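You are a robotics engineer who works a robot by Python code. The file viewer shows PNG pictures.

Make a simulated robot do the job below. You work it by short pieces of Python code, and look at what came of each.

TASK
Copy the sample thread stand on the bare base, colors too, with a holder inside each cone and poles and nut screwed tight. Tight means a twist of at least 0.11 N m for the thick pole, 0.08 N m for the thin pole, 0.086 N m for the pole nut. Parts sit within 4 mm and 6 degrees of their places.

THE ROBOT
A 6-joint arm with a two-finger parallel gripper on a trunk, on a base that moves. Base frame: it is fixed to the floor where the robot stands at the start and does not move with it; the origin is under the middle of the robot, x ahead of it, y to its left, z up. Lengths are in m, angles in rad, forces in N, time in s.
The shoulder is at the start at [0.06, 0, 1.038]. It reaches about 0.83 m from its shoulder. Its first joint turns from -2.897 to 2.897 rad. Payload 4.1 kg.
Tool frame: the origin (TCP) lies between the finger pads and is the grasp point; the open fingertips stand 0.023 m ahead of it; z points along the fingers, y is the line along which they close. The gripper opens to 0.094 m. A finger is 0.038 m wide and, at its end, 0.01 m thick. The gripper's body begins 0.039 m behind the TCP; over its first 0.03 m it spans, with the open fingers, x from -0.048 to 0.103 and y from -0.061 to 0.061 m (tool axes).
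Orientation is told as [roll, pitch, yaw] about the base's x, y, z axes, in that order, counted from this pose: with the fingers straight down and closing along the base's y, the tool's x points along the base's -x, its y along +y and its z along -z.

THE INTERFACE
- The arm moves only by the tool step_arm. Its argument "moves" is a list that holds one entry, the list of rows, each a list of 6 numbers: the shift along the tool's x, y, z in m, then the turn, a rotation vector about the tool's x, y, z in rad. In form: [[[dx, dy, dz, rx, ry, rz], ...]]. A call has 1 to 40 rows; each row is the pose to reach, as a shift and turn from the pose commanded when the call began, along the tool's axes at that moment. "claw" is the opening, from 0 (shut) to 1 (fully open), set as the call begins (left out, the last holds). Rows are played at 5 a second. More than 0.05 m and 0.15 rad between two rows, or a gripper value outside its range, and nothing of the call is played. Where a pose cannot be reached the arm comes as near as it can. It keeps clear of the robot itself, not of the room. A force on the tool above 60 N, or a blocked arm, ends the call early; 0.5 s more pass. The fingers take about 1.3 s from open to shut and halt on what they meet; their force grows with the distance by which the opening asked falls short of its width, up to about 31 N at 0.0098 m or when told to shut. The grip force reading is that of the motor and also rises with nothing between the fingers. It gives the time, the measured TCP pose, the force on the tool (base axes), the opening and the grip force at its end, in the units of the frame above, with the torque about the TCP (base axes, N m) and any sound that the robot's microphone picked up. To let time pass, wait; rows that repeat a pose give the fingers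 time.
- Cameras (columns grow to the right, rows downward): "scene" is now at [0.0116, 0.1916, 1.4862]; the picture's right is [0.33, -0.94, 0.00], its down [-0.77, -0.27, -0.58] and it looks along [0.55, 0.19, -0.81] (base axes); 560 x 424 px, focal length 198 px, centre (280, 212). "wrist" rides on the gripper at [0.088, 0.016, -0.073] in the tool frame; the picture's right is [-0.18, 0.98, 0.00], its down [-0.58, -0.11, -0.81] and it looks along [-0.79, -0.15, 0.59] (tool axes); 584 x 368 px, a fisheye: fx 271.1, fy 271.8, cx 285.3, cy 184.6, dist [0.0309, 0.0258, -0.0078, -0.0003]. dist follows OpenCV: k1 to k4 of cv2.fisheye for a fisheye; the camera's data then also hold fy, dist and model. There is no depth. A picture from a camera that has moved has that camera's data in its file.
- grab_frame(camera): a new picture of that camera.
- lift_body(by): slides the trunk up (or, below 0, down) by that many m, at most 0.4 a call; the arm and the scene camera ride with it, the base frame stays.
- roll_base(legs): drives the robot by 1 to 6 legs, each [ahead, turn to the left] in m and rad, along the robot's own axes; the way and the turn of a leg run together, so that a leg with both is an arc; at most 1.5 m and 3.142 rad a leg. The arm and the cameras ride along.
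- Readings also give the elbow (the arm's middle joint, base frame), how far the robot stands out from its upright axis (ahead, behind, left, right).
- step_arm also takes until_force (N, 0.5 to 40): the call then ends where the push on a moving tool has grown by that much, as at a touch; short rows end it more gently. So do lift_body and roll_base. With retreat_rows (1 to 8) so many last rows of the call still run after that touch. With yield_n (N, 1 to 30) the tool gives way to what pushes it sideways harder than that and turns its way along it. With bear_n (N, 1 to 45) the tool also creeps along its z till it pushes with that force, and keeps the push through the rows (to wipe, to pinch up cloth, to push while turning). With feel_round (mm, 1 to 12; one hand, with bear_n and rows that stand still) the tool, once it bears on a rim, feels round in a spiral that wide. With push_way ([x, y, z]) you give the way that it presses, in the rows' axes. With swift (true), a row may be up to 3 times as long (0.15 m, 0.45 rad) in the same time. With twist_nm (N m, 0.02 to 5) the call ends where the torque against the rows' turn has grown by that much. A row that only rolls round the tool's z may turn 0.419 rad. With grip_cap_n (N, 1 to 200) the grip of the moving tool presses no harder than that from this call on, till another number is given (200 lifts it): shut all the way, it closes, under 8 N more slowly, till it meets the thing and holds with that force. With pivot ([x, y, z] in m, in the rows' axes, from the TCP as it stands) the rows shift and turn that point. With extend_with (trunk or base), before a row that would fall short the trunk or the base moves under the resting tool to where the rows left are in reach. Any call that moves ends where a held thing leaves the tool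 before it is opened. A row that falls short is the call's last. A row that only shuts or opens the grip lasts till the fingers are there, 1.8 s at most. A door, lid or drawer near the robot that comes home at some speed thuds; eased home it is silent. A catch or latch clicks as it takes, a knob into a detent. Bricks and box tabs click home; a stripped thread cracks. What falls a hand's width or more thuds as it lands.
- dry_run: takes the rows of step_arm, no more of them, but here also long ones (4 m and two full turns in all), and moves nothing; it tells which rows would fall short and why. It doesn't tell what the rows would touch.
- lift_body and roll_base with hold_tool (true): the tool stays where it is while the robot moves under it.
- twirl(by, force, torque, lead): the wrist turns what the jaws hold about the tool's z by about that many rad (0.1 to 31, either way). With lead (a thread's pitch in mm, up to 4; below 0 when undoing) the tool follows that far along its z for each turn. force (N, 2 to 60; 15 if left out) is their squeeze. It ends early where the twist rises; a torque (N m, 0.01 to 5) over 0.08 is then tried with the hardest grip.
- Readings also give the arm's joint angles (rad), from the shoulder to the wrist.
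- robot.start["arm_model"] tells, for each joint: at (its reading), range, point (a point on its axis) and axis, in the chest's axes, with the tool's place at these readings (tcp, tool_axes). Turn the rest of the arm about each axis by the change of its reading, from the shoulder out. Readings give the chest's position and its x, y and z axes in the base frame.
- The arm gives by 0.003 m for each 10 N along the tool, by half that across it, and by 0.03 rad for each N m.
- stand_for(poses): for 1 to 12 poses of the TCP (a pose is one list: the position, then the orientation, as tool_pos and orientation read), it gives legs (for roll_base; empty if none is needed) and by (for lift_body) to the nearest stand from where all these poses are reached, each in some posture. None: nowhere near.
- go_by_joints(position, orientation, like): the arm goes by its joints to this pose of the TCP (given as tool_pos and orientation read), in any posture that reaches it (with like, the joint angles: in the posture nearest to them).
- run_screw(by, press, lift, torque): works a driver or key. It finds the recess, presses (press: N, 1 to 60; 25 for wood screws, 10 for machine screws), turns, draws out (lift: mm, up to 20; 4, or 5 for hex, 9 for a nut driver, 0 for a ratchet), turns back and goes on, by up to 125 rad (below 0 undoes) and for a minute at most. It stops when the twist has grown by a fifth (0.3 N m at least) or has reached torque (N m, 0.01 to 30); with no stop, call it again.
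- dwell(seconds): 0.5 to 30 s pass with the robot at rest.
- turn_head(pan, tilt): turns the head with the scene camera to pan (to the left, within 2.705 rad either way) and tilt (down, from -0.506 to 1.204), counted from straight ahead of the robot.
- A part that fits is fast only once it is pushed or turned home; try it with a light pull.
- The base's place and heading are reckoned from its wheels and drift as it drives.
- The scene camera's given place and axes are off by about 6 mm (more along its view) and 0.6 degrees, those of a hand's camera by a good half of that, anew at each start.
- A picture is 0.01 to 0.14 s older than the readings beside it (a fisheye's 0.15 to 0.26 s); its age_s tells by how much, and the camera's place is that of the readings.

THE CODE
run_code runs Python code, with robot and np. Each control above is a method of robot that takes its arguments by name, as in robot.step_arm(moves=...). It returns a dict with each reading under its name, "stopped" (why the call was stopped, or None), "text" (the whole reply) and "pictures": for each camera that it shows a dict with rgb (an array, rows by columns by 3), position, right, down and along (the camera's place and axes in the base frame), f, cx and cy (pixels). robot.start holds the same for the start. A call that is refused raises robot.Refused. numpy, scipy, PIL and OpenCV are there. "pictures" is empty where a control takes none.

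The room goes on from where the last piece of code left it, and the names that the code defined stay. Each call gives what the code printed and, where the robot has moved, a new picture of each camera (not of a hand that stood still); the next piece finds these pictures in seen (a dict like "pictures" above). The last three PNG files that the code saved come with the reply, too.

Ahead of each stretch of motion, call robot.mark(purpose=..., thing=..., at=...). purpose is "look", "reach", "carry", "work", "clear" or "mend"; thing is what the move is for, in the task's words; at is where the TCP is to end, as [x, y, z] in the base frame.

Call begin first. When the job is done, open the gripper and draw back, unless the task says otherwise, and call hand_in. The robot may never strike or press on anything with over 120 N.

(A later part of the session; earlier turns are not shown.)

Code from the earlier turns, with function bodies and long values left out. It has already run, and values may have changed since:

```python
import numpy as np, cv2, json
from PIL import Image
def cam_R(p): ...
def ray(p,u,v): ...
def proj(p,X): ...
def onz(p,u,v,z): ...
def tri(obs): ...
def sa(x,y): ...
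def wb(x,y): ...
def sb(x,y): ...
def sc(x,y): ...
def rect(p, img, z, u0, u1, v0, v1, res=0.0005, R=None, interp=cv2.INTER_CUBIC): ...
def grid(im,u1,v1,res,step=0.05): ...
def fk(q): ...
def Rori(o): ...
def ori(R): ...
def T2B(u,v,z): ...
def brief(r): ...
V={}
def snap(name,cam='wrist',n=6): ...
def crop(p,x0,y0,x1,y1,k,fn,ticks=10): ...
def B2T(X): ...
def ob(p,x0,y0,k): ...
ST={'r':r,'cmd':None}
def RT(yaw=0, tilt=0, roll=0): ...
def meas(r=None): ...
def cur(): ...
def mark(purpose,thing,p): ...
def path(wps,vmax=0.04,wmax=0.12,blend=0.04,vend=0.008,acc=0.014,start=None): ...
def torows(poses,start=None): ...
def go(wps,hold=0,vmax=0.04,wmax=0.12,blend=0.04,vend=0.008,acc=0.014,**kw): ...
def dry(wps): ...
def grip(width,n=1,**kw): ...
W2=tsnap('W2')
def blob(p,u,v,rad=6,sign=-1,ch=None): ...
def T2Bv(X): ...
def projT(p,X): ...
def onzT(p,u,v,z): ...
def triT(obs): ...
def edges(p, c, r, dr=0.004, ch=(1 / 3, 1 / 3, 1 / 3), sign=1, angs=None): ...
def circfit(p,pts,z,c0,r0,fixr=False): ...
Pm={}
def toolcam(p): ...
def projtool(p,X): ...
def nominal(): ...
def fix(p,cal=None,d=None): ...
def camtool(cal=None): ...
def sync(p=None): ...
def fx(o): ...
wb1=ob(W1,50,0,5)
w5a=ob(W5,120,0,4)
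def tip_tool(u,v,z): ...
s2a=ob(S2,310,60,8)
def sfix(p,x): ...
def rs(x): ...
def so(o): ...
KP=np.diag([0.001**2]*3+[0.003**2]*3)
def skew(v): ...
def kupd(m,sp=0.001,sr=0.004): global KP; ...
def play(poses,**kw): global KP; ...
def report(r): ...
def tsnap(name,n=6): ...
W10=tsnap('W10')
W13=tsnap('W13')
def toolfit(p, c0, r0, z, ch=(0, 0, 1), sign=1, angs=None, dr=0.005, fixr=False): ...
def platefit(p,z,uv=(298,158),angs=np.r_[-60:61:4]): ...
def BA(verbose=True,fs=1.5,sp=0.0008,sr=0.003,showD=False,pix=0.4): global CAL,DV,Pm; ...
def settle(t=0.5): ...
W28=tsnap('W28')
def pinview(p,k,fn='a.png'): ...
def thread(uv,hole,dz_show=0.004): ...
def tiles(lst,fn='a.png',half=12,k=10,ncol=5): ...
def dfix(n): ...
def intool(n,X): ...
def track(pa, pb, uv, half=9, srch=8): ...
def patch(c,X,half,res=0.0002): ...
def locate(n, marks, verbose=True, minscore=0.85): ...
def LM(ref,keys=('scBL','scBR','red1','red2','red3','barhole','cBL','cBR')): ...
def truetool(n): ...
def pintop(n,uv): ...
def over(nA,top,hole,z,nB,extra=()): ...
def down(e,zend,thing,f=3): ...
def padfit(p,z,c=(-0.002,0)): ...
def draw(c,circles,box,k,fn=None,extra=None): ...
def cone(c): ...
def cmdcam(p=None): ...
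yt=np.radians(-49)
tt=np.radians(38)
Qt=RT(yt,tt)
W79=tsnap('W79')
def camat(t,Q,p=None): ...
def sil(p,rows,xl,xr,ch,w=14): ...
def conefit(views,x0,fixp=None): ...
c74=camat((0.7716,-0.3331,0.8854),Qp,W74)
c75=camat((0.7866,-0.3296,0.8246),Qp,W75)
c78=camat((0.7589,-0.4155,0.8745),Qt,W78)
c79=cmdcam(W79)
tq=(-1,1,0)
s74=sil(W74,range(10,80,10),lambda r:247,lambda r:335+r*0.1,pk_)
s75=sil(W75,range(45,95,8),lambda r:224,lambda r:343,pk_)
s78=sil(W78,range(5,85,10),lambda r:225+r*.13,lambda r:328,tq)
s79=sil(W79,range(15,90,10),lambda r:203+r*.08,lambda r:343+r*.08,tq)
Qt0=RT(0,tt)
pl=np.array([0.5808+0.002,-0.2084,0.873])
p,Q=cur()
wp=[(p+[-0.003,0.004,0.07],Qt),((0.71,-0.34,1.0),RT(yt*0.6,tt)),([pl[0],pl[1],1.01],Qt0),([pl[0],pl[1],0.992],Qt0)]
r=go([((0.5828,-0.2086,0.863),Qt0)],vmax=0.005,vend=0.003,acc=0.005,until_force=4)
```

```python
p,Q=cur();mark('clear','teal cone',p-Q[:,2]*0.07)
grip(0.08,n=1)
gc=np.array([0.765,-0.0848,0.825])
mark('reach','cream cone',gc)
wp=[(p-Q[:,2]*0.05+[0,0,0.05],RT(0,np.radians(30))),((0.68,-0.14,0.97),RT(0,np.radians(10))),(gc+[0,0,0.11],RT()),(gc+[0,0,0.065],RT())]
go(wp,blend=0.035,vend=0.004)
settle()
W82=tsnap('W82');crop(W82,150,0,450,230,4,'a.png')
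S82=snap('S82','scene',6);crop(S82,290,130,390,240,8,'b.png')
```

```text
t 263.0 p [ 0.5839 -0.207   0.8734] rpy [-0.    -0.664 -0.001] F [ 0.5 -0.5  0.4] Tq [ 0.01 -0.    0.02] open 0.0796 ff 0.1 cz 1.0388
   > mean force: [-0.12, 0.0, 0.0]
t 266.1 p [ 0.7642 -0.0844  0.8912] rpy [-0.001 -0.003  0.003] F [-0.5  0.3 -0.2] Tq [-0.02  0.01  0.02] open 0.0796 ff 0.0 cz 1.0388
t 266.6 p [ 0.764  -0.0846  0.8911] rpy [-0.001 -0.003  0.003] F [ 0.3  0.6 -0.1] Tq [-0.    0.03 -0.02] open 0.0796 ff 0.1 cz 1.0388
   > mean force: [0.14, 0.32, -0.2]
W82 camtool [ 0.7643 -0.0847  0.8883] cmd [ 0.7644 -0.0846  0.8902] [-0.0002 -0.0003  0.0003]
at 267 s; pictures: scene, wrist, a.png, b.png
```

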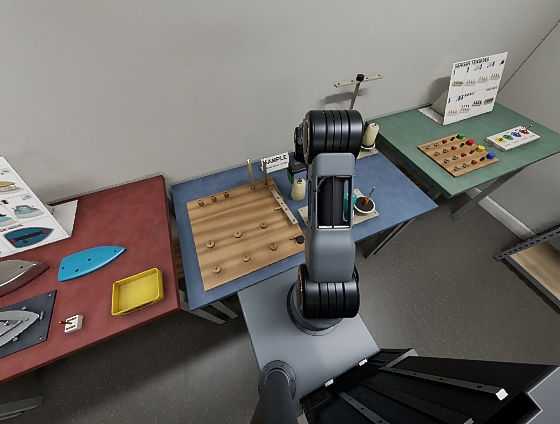

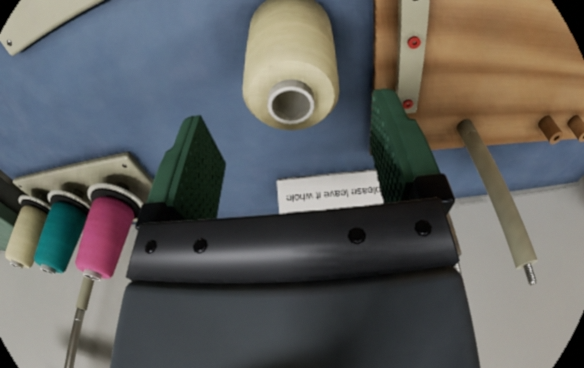

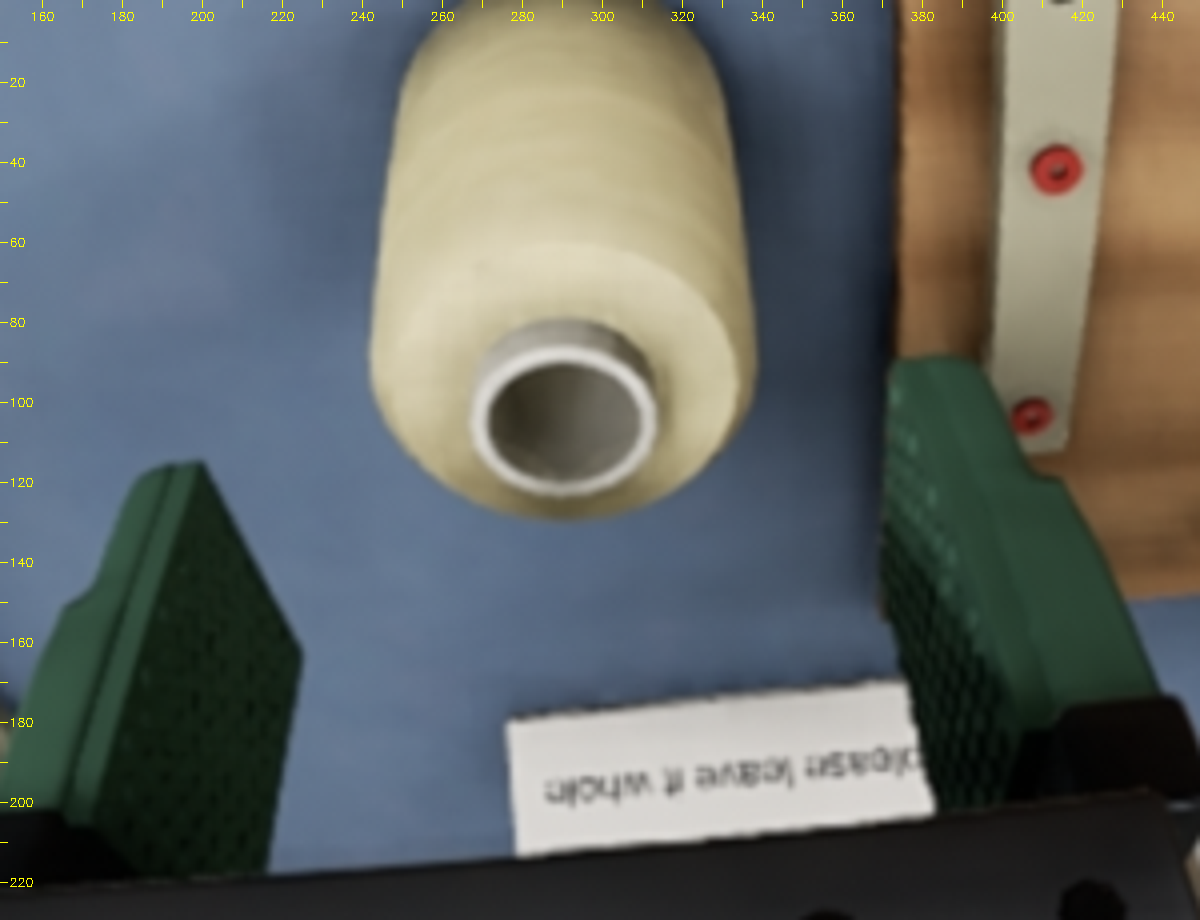

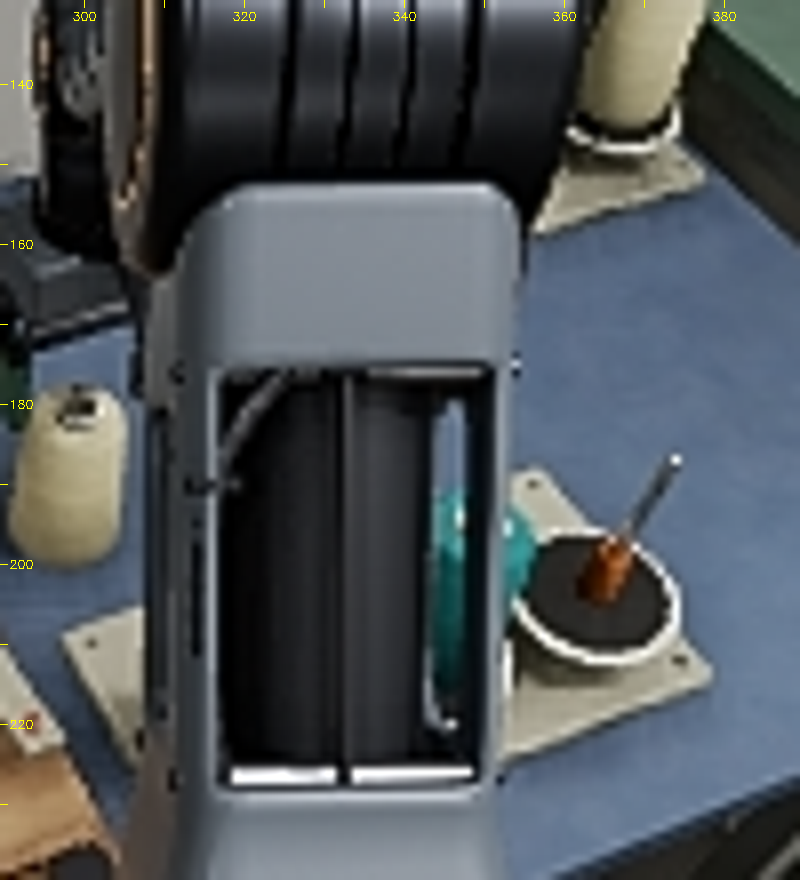

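```python
c=cmdcam(W82)
cr,e_=triT([(c,290.5,104.5),(dfix('W58'),506,185),(dfix('W1'),)+wb1(1205,609)[1:],(dfix('W5'),)+w5a(1035,768)[1:]]);print(cr,e_,onzT(c,290.5,104.5,cr[2]))
gc=onzT(c,290.5,104.5,cr[2]);gc[1]+=0.0004;gc[2]=0.825
go([([gc[0],gc[1],0.86],RT()),(gc,RT())],vmax=0.016,vend=0.004,acc=0.006,blend=0.01)
grip(0.045,n=2)
W83=tsnap('W83')
s83=sil(W83,range(60,100,6),lambda r:226,lambda r:346,(1,1,-1.5))
cf=conefit([(cmdcam(W83),s83)],[0.765,-0.085,0,0.05],(0.029,0.057));print(cf,cur()[0])
pc=np.array([0.5796,-0.318,0.873])
mark('carry','cream cone',pc)
p,Q=cur()
go([(p+[0,0,0.08],RT()),((0.70,-0.24,1.0),RT()),([pc[0],pc[1],1.01],RT()),([pc[0],pc[1],0.992],RT())],blend=0.035,acc=0.008,vend=0.004)
settle()
W84=tsnap('W84');crop(W84,150,0,450,230,4,'a.png')
```

```text
[ 0.7653 -0.0845  0.8465] [0.0004 0.0004 0.0002 0.0003] [ 0.7652 -0.0841  0.8465]
t 268.4 p [ 0.7646 -0.0831  0.8241] rpy [-0.001 -0.005  0.003] F [-0.5 -0.4 -0.1] Tq [-0.03 -0.02  0.01] open 0.0796 ff 0.1 cz 1.0388
t 269.5 p [ 0.7647 -0.0832  0.8243] rpy [ 0.001 -0.001  0.001] F [0.  0.1 0.5] Tq [-0.04 -0.01 -0.03] open 0.0575 ff 31.2 cz 1.0388
   > mean force: [0.15, -0.06, 0.03]
W83 camtool [ 0.7642 -0.0825  0.8244] cmd [ 0.7648 -0.0833  0.8246] [-0.0001 -0.0002  0.0002]
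(array([ 0.7619, -0.0829,  0.    ,  0.05  ]), np.float64(3.63974261081582e-05)) [ 0.7648 -0.0833  0.8246]
t 273.1 p [ 0.5809 -0.3177  0.9919] rpy [ 0.001 -0.001  0.001] F [ 0.1 -0.3 -1.5] Tq [-0.    0.02 -0.03] open 0.0575 ff 31.7 cz 1.0388
t 273.6 p [ 0.5808 -0.3176  0.9923] rpy [ 0.001 -0.001  0.001] F [-0.1  0.9 -1.4] Tq [-0.02 -0.03  0.01] open 0.0575 ff 31.1 cz 1.0388
   > mean force: [-0.68, -0.02, -1.32]
W84 camtool [ 0.5809 -0.3187  0.9911] cmd [ 0.5805 -0.318   0.9918] [ 0.     -0.      0.0002]
at 274 s; pictures: scene, wrist, a.png
```

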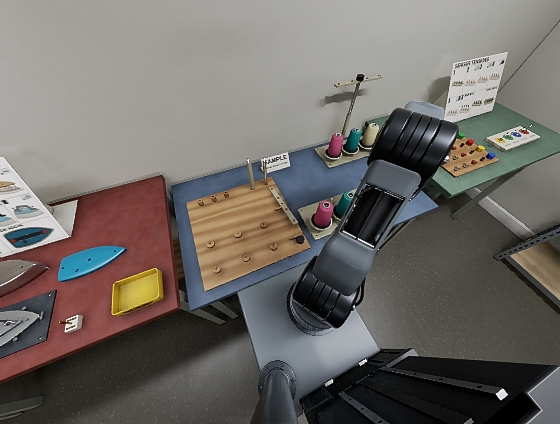

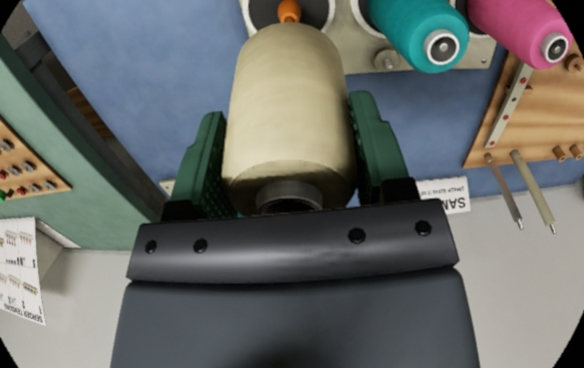

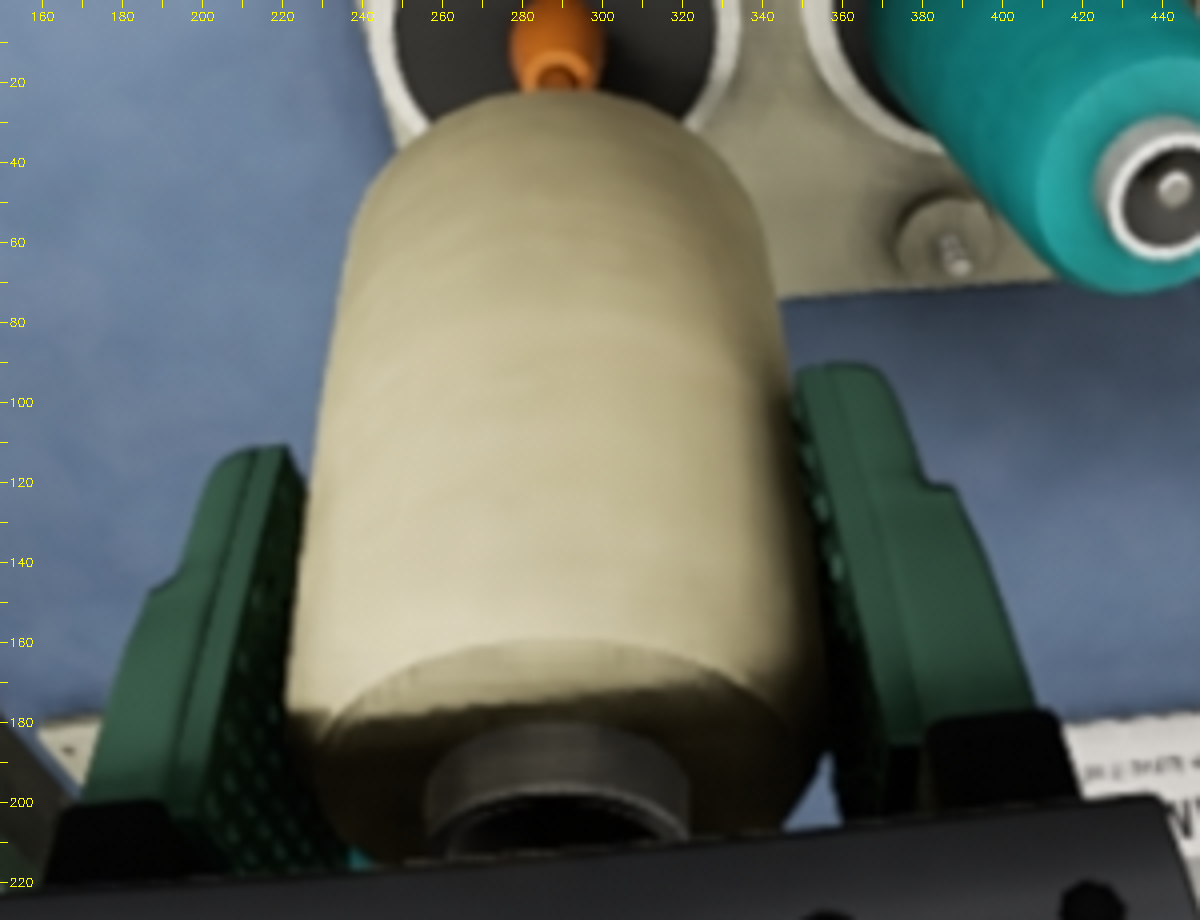

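```python
mark('work','cream cone',pc)
r=go([((0.5800,-0.3178,0.863),RT())],vmax=0.005,vend=0.003,acc=0.005,until_force=4)
p,Q=cur()
if abs(p[2]-0.873)<0.003:
    mark('clear','cream cone',p+[0,0,0.07]);grip(0.08,n=1)
W85=tsnap('W85')
# poles from the earlier views
a=crop(W13,0,200,80,300,8,'a.png');b=crop(W10,0,150,80,250,8,'a.png');Image.fromarray(np.hstack([a,b])).save('a.png')
a=crop(W13,60,50,170,130,6,'b.png');b=crop(W10,60,40,170,120,6,'b.png');Image.fromarray(np.hstack([a,b])).save('b.png')
a=crop(W82,490,220,560,300,7,'c.png');b=crop(W82,440,100,510,180,7,'c.png');Image.fromarray(np.hstack([a,b])).save('c.png')
```

```text
t 279.5 p [ 0.5801 -0.3169  0.8726] rpy [ 0.001 -0.003  0.001] F [ 0.   1.1 -0.6] Tq [ 0.01 -0.03  0.  ] open 0.0575 ff 31.0 cz 1.0387
   > stopped in row 27: the force on the tool changed by as much as was asked; the commanded pose now lies on the row's line, as far along as the tool got
t 280.4 p [ 0.58   -0.3169  0.8724] rpy [ 0.001 -0.001  0.001] F [-0.3  0.2 -1.4] Tq [-0.02 -0.03 -0.01] open 0.0796 ff 0.0 cz 1.0388
   > mean force: [0.18, -0.18, 0.35]
W85 camtool [ 0.5804 -0.3176  0.871 ] cmd [ 0.5801 -0.3176  0.872 ] [-0.     -0.0001  0.0001]
at 280 s; pictures: scene, wrist, a.png, b.png, c.png
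```

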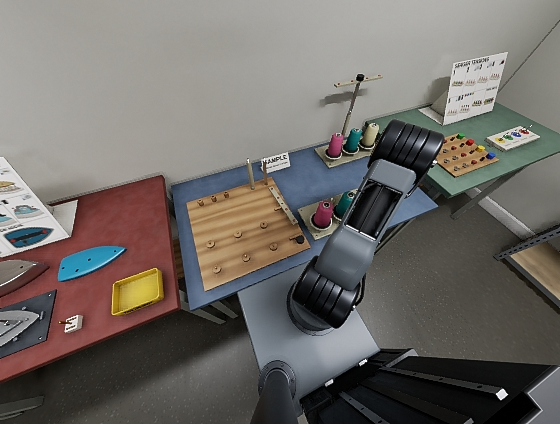

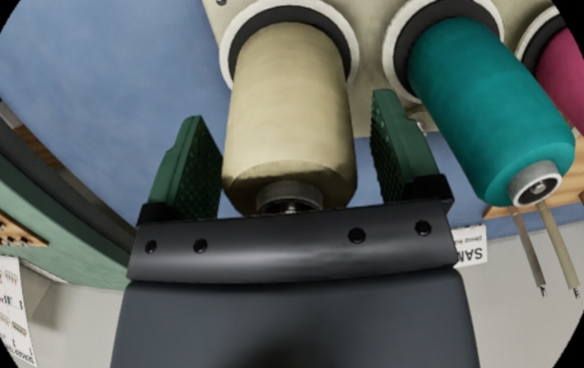

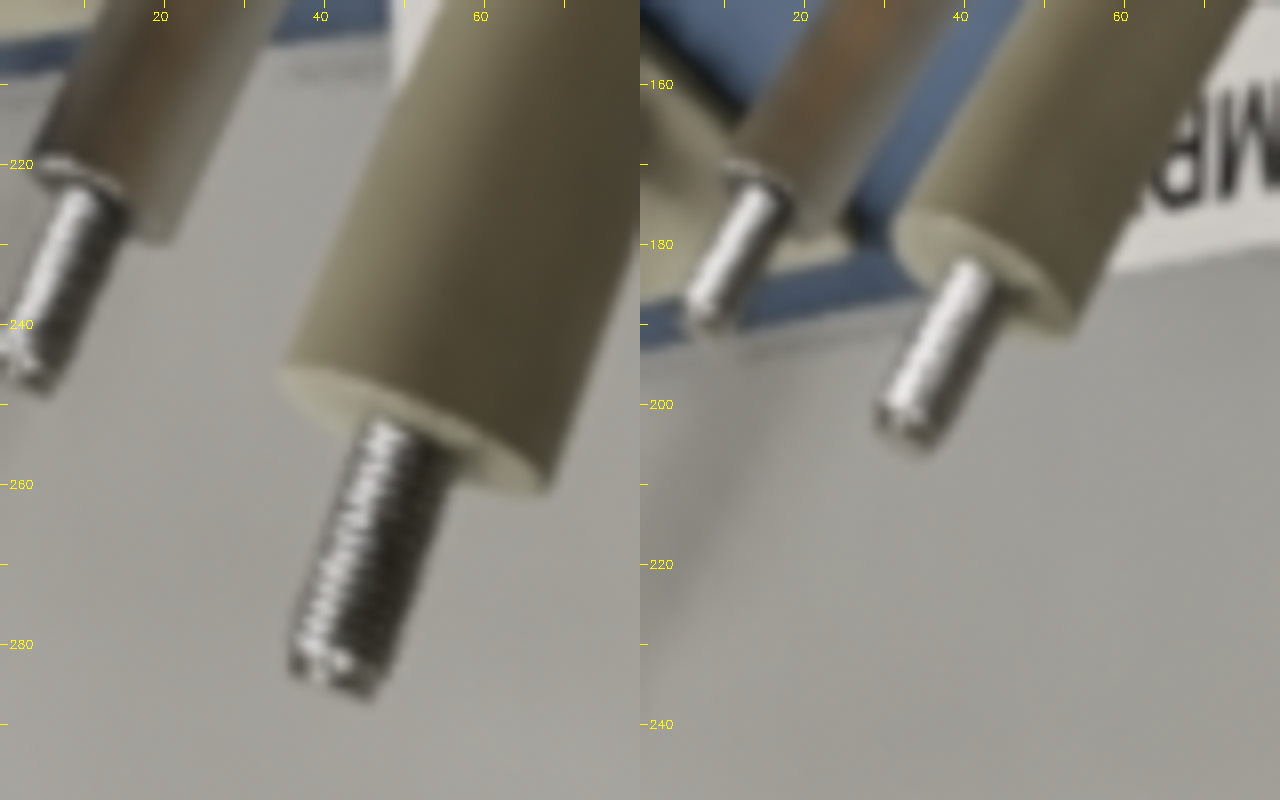

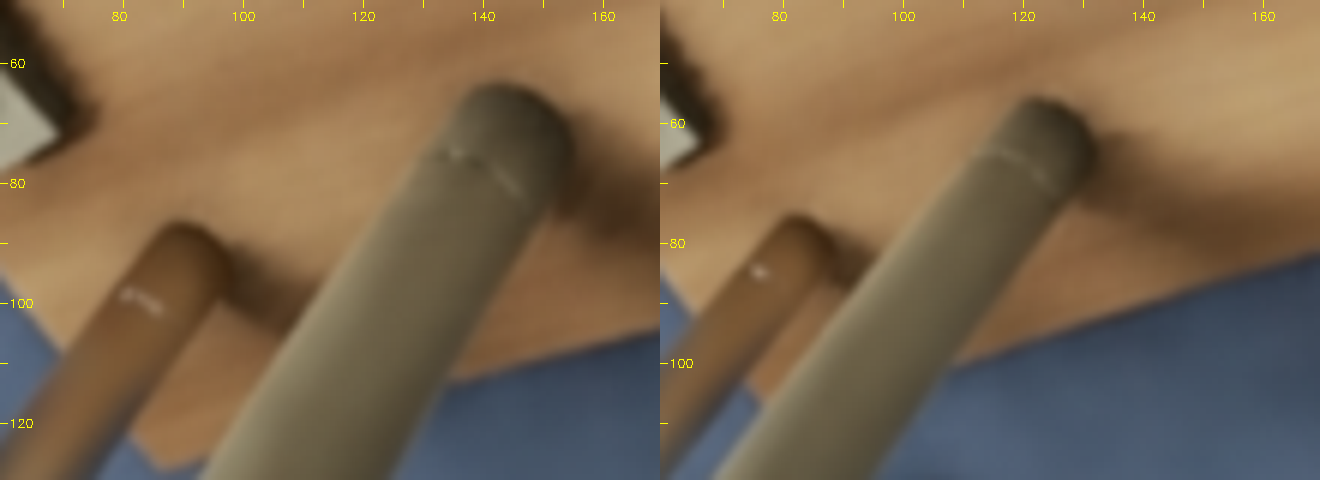

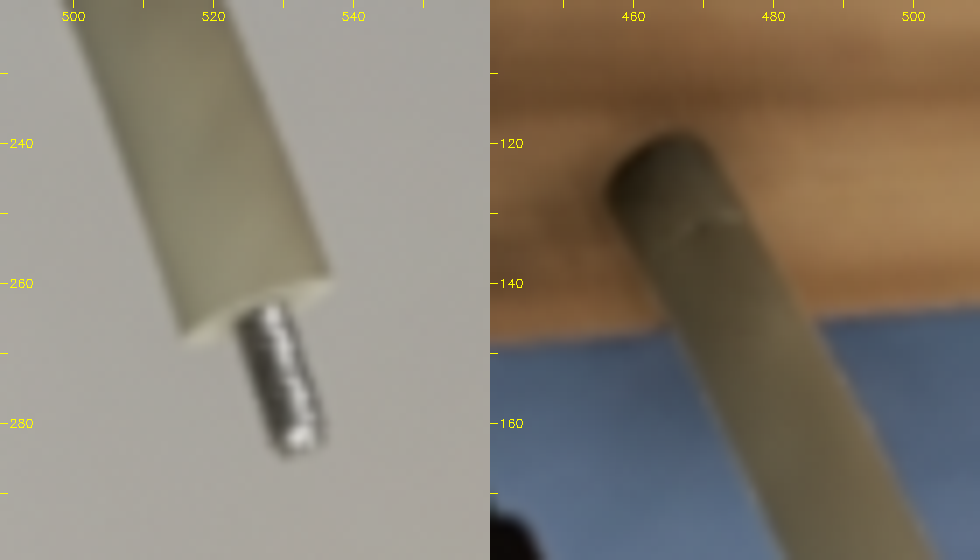

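```python
c82=camat((0.7644,-0.0846,0.8895),RT(),W82)
d13,d10=dfix('W13'),dfix('W10')
for k,v in {'thickTop':[(d13,41.2,284),(d10,33,203),(c82,532.2,283)],'thickSh':[(d13,51.2,253),(d10,42.3,183.5),(c82,526,264)],
 'thinTop':[(d13,3,246),(d10,8.3,188.5),(dfix('W28'),488,268),(dfix('W2'),139.5,223)],'thinSh':[(d13,12.5,225),(d10,16.8,174),(dfix('W28'),484.5,258.5)]}.items():
    Pm[k],e_=triT(v);print(k,Pm[k],e_)
print('thick dia',np.linalg.norm(onzT(d13,34.3,245.5,Pm['thickSh'][2]-0.0)-onzT(d13,68,260.5,Pm['thickSh'][2])))
obs=[('W6',(422,109.7)),('W42',(411.3,69)),('W28',(299.7,85)),('W64',(300,86.3)),('W23',(408.5,69.5)),('W70',(201.5,109)),('W36',(198,101)),('W52',(190,93))]
Pm['stud'],e_=triT([(dfix(n),)+uv for n,uv in obs[:3]]);print(Pm['stud'],e_)
tiles([(n,V[n],projT(dfix(n),Pm['stud'])) for n,uv in obs]+[('thinT W28',W28,projT(dfix('W28'),Pm['thinTop'])),('thinT W2',W2,projT(dfix('W2'),Pm['thinTop']))],half=16,k=8)
```

```text
thickTop [0.8922 0.1011 0.9332] [0.0003 0.0008 0.0006]
thickSh [0.8919 0.1009 0.9156] [0.0002 0.0006 0.0007]
thinTop [0.8917 0.0325 0.9112] [0.0018 0.0007 0.0003 0.0023]
thinSh [0.8926 0.0318 0.8955] [0.0006 0.0009 0.0004]
thick dia 0.020787572055405854
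[ 0.668  -0.2096  0.7739] [0.0004 0.0005 0.0003]
at 280 s; pictures: a.png
```

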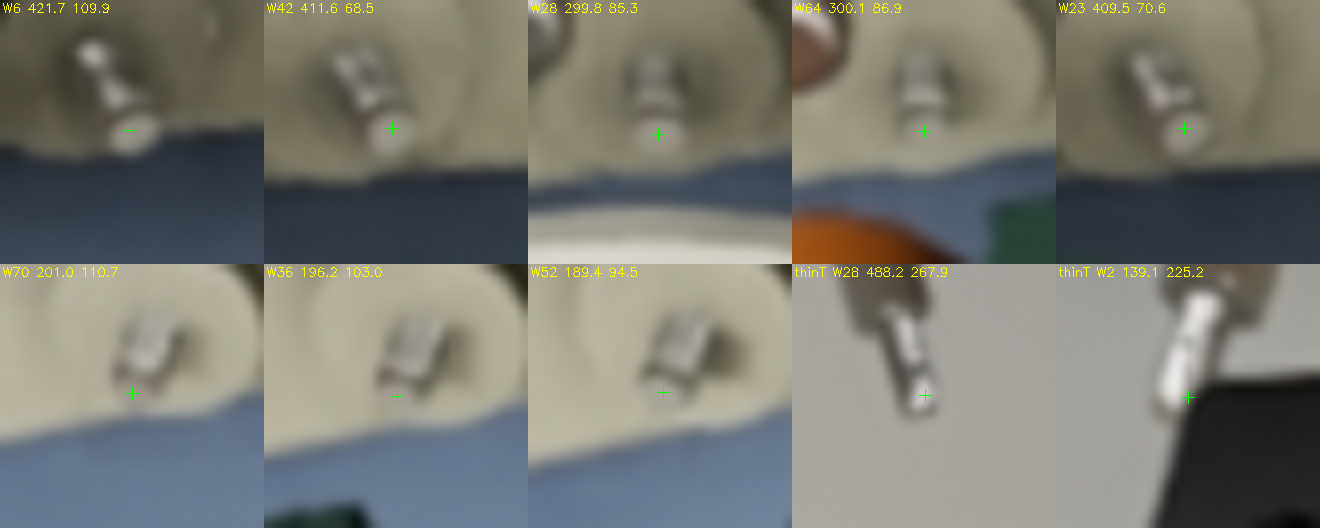

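```python
mark('reach','thick pole',(0.892,0.101,0.90))
p,Q=cur()
go([(p+[0,0,0.085],RT()),((0.72,-0.12,0.985),RT()),((0.87,0.09,0.985),RT()),((0.892,0.101,0.968),RT())],blend=0.035,vend=0.004)
W86a=None
r=play([cur()]*3,claw=0.036/0.094) if False else None
settle()
W86=tsnap('W86');crop(W86,240,0,340,150,7,'a.png',5)
```

```text
t 284.7 p [0.8909 0.103  0.9696] rpy [ 0.001 -0.001  0.001] F [-0.8 -0.1  0.2] Tq [ 0.03  0.02 -0.01] open 0.0796 ff 0.0 cz 1.0388
t 285.2 p [0.8908 0.1028 0.9698] rpy [ 0.001 -0.003  0.001] F [-1.   0.4 -0.3] Tq [-0.02 -0.    0.01] open 0.0796 ff 0.2 cz 1.0388
   > mean force: [0.25, -0.01, -0.02]
W86 camtool [0.8906 0.1014 0.9689] cmd [0.891  0.1022 0.9693] [ 0.0001 -0.0003  0.0002]
at 285 s; pictures: scene, wrist, a.png
```

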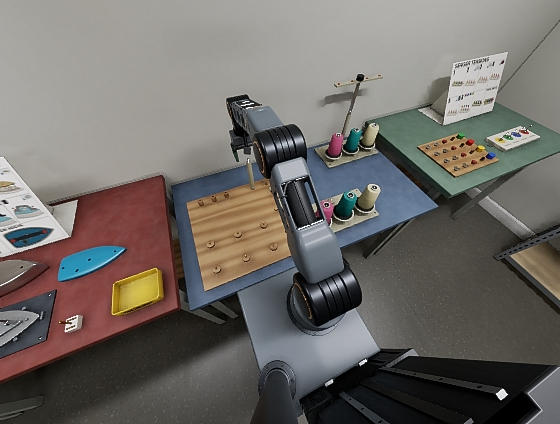

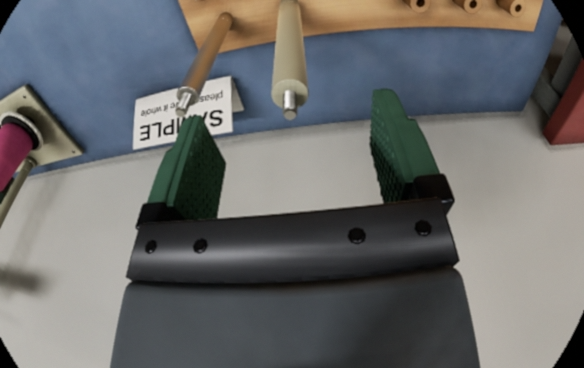

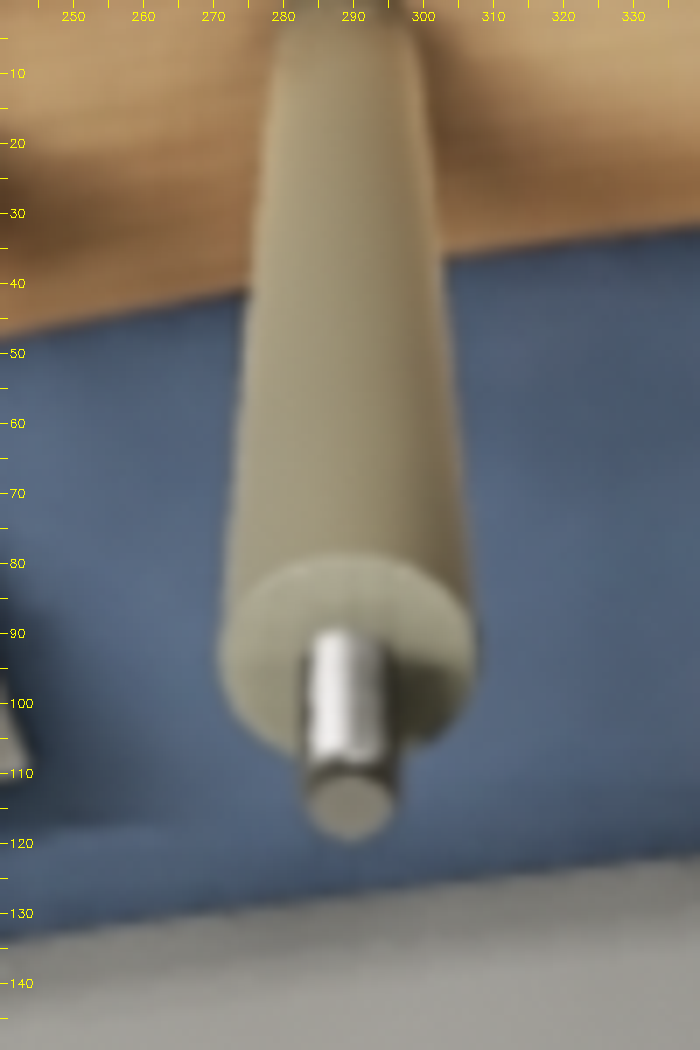

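```python
p,Q=cur()
a=tip_tool(289.5,114.7,p[2]-0.9335);b=tip_tool(289.3,93.7,p[2]-0.9156);print(a,b,p+Q@a,p+Q@b)
c=cmdcam(W86);print(triT([(c,289.5,114.7),(d13,41.2,284),(c82,532.2,283)]),triT([(c,289.3,93.7),(d13,51.2,253),(c82,526,264)]))
print('dia',np.linalg.norm(tip_tool(270.7,93.7,b[2])-tip_tool(307.9,93.7,b[2])),np.linalg.norm(tip_tool(282.4,111,a[2]+0.002)-tip_tool(296.7,111,a[2]+0.002)))
g=p+Q@np.array([(a[0]+b[0])/2,(a[1]+b[1])/2+0.0004,0]);g[2]=0.901
go([([g[0],g[1],0.95],RT()),(g,RT())],vmax=0.014,vend=0.004,acc=0.006,blend=0.005,claw=0.034/0.094)
grip(0,n=2)
W87=tsnap('W87');crop(W87,230,0,350,220,5,'a.png',5)
```

```text
[-0.0013 -0.0002  0.0358] [-0.0005 -0.0001  0.0537] [0.8923 0.102  0.9335] [0.8915 0.1021 0.9156]
(array([0.8922, 0.1014, 0.9335]), array([0.0006, 0.0005, 0.0005])) (array([0.8918, 0.1014, 0.9158]), array([0.0008, 0.0004, 0.0009]))
dia 0.021010511232887955 0.007467589316611086
t 286.8 p [0.893  0.103  0.9003] rpy [ 0.001 -0.001  0.001] F [-0.3 -0.7  0.4] Tq [-0.02  0.02  0.01] open 0.0344 ff 0.2 cz 1.0388
t 287.8 p [0.8929 0.1031 0.9002] rpy [ 0.001 -0.001  0.001] F [0.3 0.1 0.4] Tq [ 0.01 -0.04 -0.01] open 0.0206 ff 30.6 cz 1.0388
   > mean force: [0.16, -0.12, -0.18]
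W87 camtool [0.8935 0.1015 0.8991] cmd [0.8926 0.1025 0.9004] [-0.     -0.0001  0.0001]
at 288 s; pictures: scene, wrist, a.png
```

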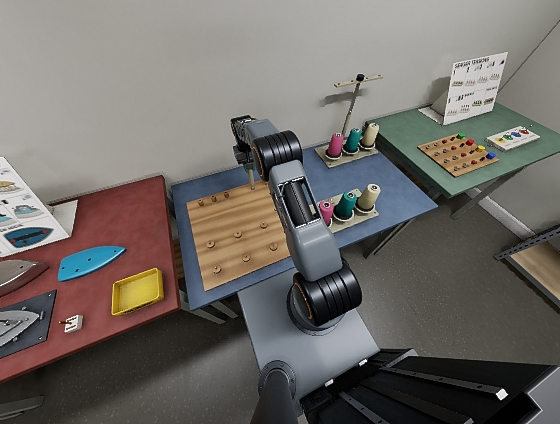

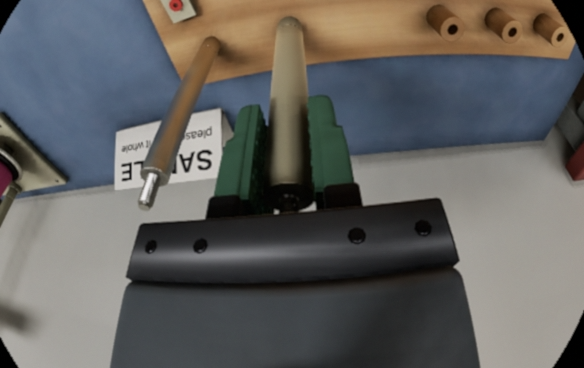

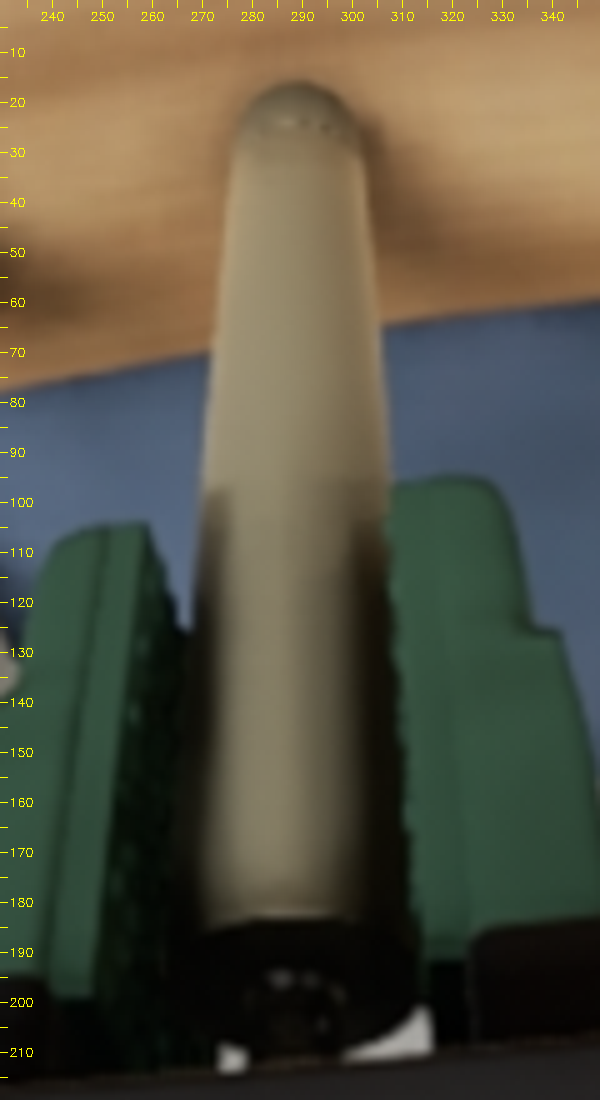

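```python
print(tip_tool(288.5,15.7,0.1524)-[0.0105,0,0],tip_tool(287,183,-0.0153)-[0.0105,0,0])
mark('carry','thick pole',(0.668,-0.2096,0.92))
p,Q=cur()
go([(p+[0,0,0.065],RT()),((0.76,-0.02,0.975),RT()),((0.70,-0.195,0.96),RT()),((0.683,-0.2092,0.936),RT())],blend=0.025,acc=0.007,vend=0.004)
settle()
W88=tsnap('W88');crop(W88,250,0,330,70,12,'a.png',5)
S88=snap('S88','scene',6);crop(S88,230,150,300,210,10,'b.png')
```

```text
[0.0006 0.0018 0.1524] [-0.0021  0.0004 -0.0153]
t 291.5 p [ 0.684  -0.2113  0.9365] rpy [ 0.001 -0.001  0.001] F [ 0.1 -0.1 -1.1] Tq [ 0.   -0.02 -0.01] open 0.0206 ff 30.9 cz 1.0388
t 292.0 p [ 0.6842 -0.2113  0.9368] rpy [ 0.001 -0.001  0.001] F [-0.3 -0.  -2.8] Tq [ 0.02 -0.01 -0.01] open 0.0206 ff 30.4 cz 1.0388
   > mean force: [-0.05, 0.12, -1.54]
W88 camtool [ 0.6844 -0.2095  0.9357] cmd [ 0.6839 -0.2104  0.9363] [-0.     -0.0001  0.0003]
at 292 s; pictures: scene, wrist, a.png, b.png
```

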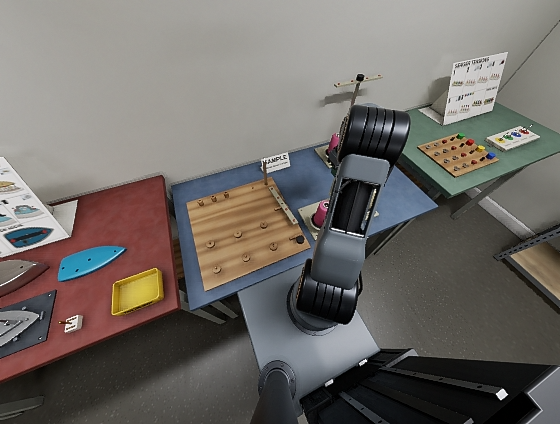

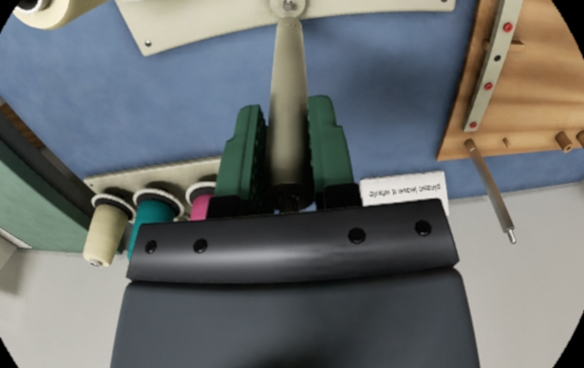

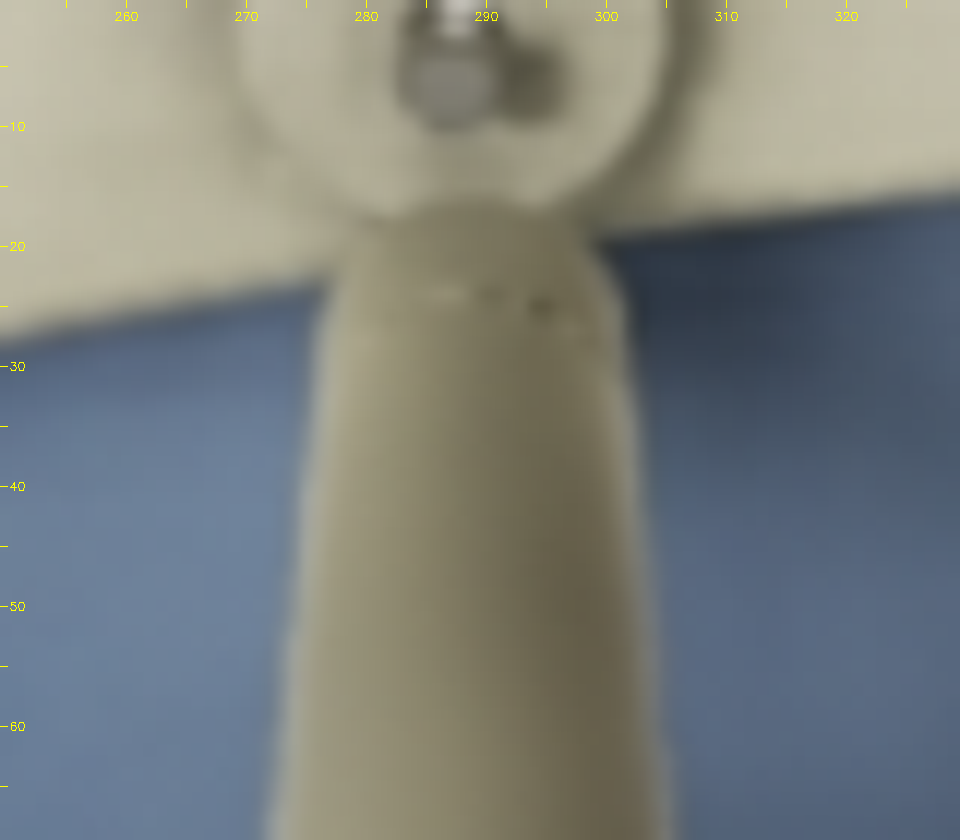

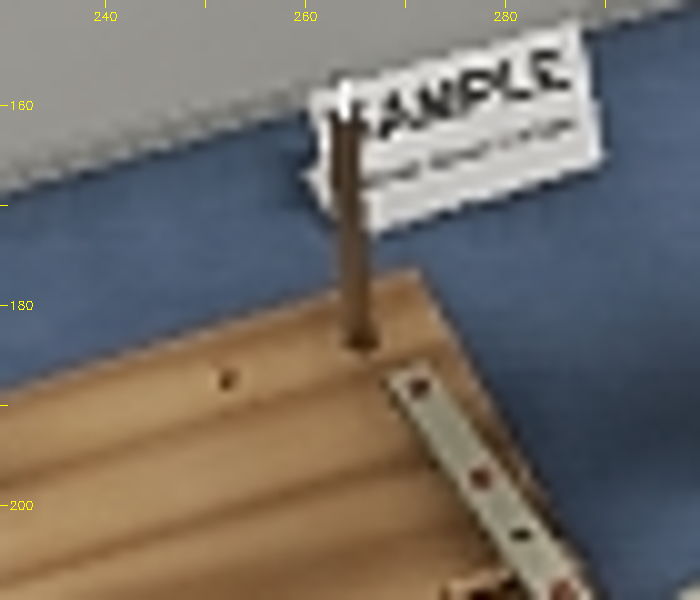

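```python
locate('W88',LM('W64'));print(truetool('W88')[0])
st=onzT(dfix('W88'),287.4,6.3,0.774);print(st,Pm['stud'],tip_tool(287.4,6.3,0.162))
foot=np.array([0.0008,0.0,0.1524])
e=over('W88',st,foot,0.931,'W89')
crop(V['W89'],250,0,330,70,10,'a.png',5)
```

```text
W88 D [ 0.3 -0.7  0.5  1.9  0.4 -0.2] [('scBR', 0.97, 0.2), ('red2', 0.98, 0.0), ('red3', 0.95, 0.3), ('barhole', 0.99, 0.3), ('cBR', 0.99, 0.2)]
[ 0.6841 -0.2104  0.9352]
[ 0.6675 -0.209   0.774 ] [ 0.668  -0.2096  0.7739] [0.0165 0.0019 0.162 ]
t 292.9 p [ 0.6675 -0.2082  0.9308] rpy [ 0.001 -0.001  0.001] F [-0.  -0.1 -1.4] Tq [ 0.02 -0.01 -0.02] open 0.0206 ff 30.5 cz 1.0388
t 293.4 p [ 0.6676 -0.2082  0.931 ] rpy [ 0.001 -0.001  0.001] F [ 0.5 -0.5 -1.7] Tq [-0.01  0.01 -0.02] open 0.0206 ff 30.6 cz 1.0388
   > mean force: [-0.1, -0.09, -1.55]
W89 camtool [ 0.6691 -0.208   0.9322] cmd [ 0.668  -0.2083  0.9317] [ 0.     -0.0001  0.0001]
W89 D [ 1.7 -1.1  1.3  1.3  0.6 -0.7] [('scBR', 0.99, 0.0), ('red2', 0.99, 0.0), ('red3', 0.99, 0.1), ('barhole', 0.99, 0.2), ('cBL', 1.0, 0.1), ('cBR', 1.0, 0.0)]
true tool [ 0.6674 -0.2092  0.9308] top minus hole [ 0.0009  0.0006 -0.0044]
at 293 s; pictures: scene, wrist, a.png
```

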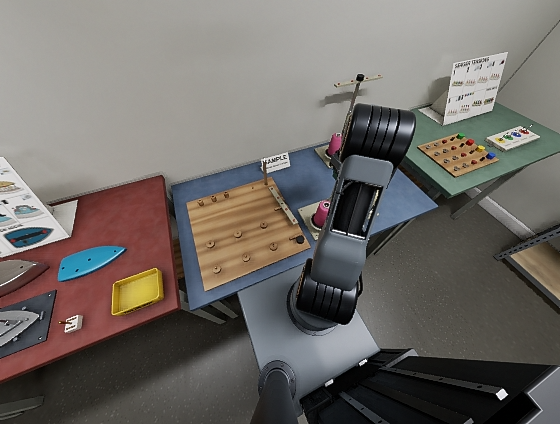

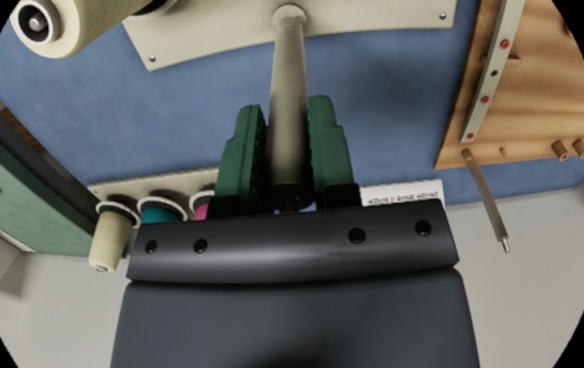

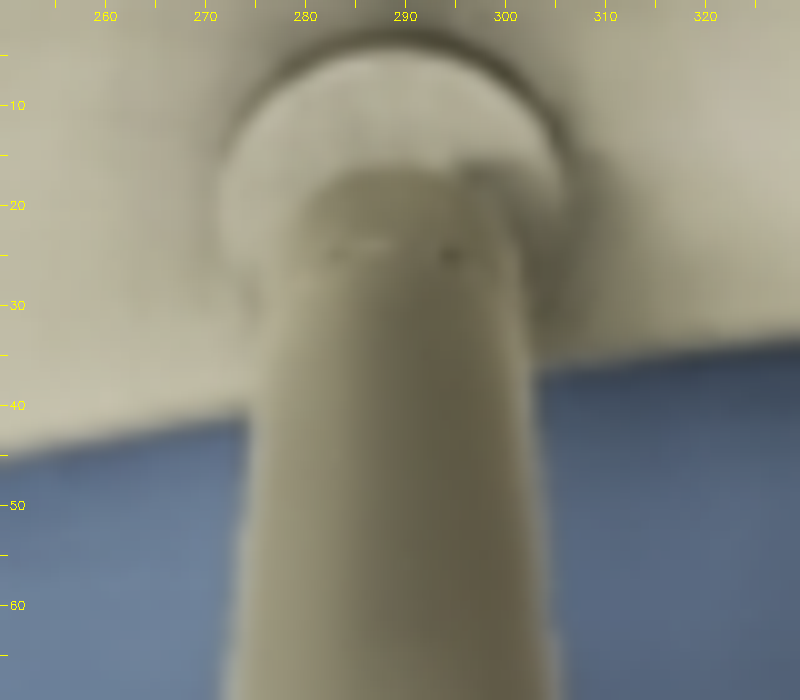

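```python
p,Q=cur();a=p+[0.0008,0.0003,0]
mark('work','thick pole',[a[0],a[1],0.91])
r=go([(a-[0,0,0.001],RT()),([a[0],a[1],0.906],RT())],vmax=0.002,vend=0.002,blend=0.001,until_force=5)
W90=tsnap('W90');locate('W90',LM('W89'));print(truetool('W90')[0]);crop(W90,250,0,330,70,10,'a.png',5)
```

```text
t 295.7 p [ 0.6678 -0.2082  0.919 ] rpy [ 0.001 -0.001  0.001] F [ 1.7  0.4 -2.5] Tq [-0.02 -0.06 -0.02] open 0.0206 ff 30.3 cz 1.0387
   > stopped in row 9: the force on the tool changed by as much as was asked; the commanded pose now lies on the row's line, as far along as the tool got
W90 camtool [ 0.668  -0.2093  0.9192] cmd [ 0.6678 -0.2082  0.919 ] [0. 0. 0.]
W90 D [-0.2  0.4  0.7  0.9  0.4 -1.5] [('scBL', 0.99, 0.1), ('scBR', 0.99, 0.1), ('red2', 0.99, 0.1), ('red3', 0.99, 0.0), ('barhole', 1.0, 0.0), ('cBL', 1.0, 0.1), ('cBR', 1.0, 0.1)]
[ 0.6682 -0.2089  0.9185]
at 296 s; pictures: scene, wrist, a.png
```

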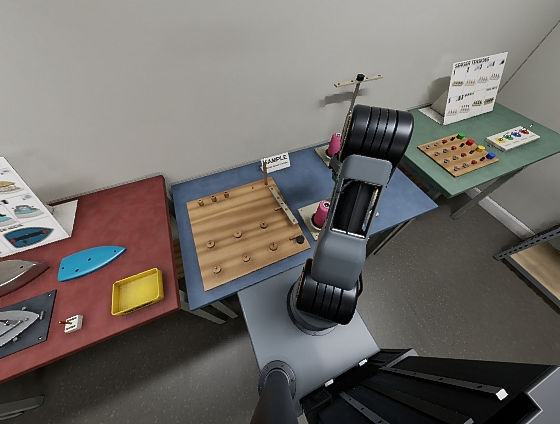

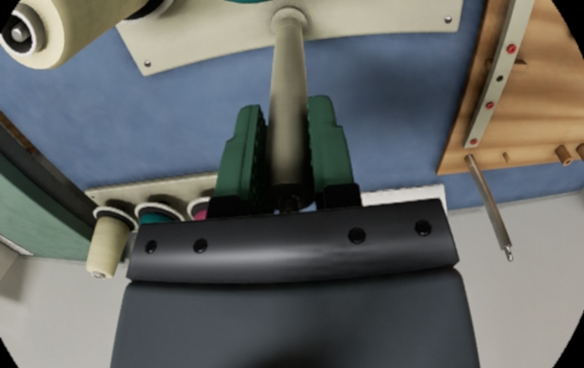

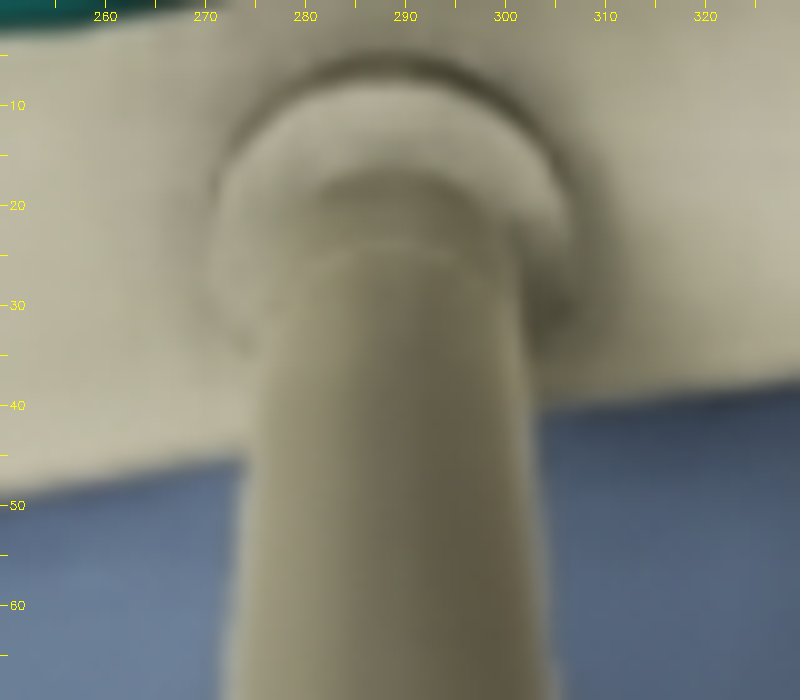

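```python
print(ST['r']['text'])
def twirl(**kw):
    global KP
    r=robot.twirl(**kw);ST['r']=r;ST['cmd']=meas();KP=np.diag([0.001**2]*3+[0.004**2]*3);print(r['text']);report(r);return r
mark('work','thick pole',(0.668,-0.209,0.911))
r=twirl(by=12.5,force=20,torque=0.17,lead=1.25)
W91=tsnap('W91');crop(W91,250,0,330,70,10,'a.png',5)
```

```text
time_s: 295.7
tool_pos: [0.6995, 0.0055, 0.919]
orientation: [0.001, -0.001, 0.311]
ft_force: [1.5, 0.9, -2.5]
ft_torque: [0.0, -0.06, -0.02]
opening: 0.0206
finger_force: 30.3
joint angles: [0.7, 0.571, 0.0, 1.686, 0.0, 0.885, -0.702]
elbow: [0.434, 0.1139, 1.2823]
joints allow a turn about the tool's z of: [3.665, -2.269]
trunk travel left (down, up): [-0.468, 0.122]
robot x, y, heading: [0.1941, 0.17, 0.309]
stands out: [0.486, 0.261, 0.27, 0.367]
chest position: [0.197, 0.1707, 1.0387]
chest axes: [[0.9521, 0.3058, -0.0002], [-0.3058, 0.9521, 0.0001], [0.0002, 0.0, 1.0]]
head pan, tilt: [-0.398, 0.977]
stopped in row 9: the force on the tool changed by as much as was asked; the commanded pose now lies on the row's line, as far along as the tool got
time_s: 332.3
tool_pos: [0.6973, 0.0049, 0.9166]
orientation: [0.002, -0.004, -2.776]
ft_force: [-0.5, 1.1, -0.4]
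mean force: [-0.07, 0.29, 0.06]
ft_torque: [-0.03, 0.05, -0.04]
opening: 0.0326
finger_force: 0.0
joint angles: [0.703, 0.569, 0.0, 1.695, -0.003, 0.878, 2.384]
elbow: [0.434, 0.1139, 1.2823]
trunk travel left (down, up): [-0.468, 0.122]
robot x, y, heading: [0.1941, 0.17, 0.309]
stands out: [0.543, 0.261, 0.27, 0.367]
chest position: [0.1968, 0.1707, 1.0388]
chest axes: [[0.9521, 0.3057, 0.0], [-0.3057, 0.9521, 0.0], [0.0, 0.0, 1.0]]
head pan, tilt: [-0.398, 0.977]
fingers rolled: 12.497
strokes: 5
t 332.3 p [ 0.6656 -0.2081  0.9166] rpy [ 0.002 -0.004 -3.086] F [-0.1  1.2 -0.4] Tq [-0.01  0.06 -0.04] open 0.0326 ff 0.0 cz 1.0388
   > mean force: [-0.07, 0.29, 0.06]
   > fingers rolled: 12.497
   > strokes: 5
W91 camtool [ 0.6638 -0.212   0.9166] cmd [ 0.6647 -0.21    0.9166] [ 0.0007 -0.0033 -3.0851]
at 332 s; pictures: scene, wrist, a.png
```

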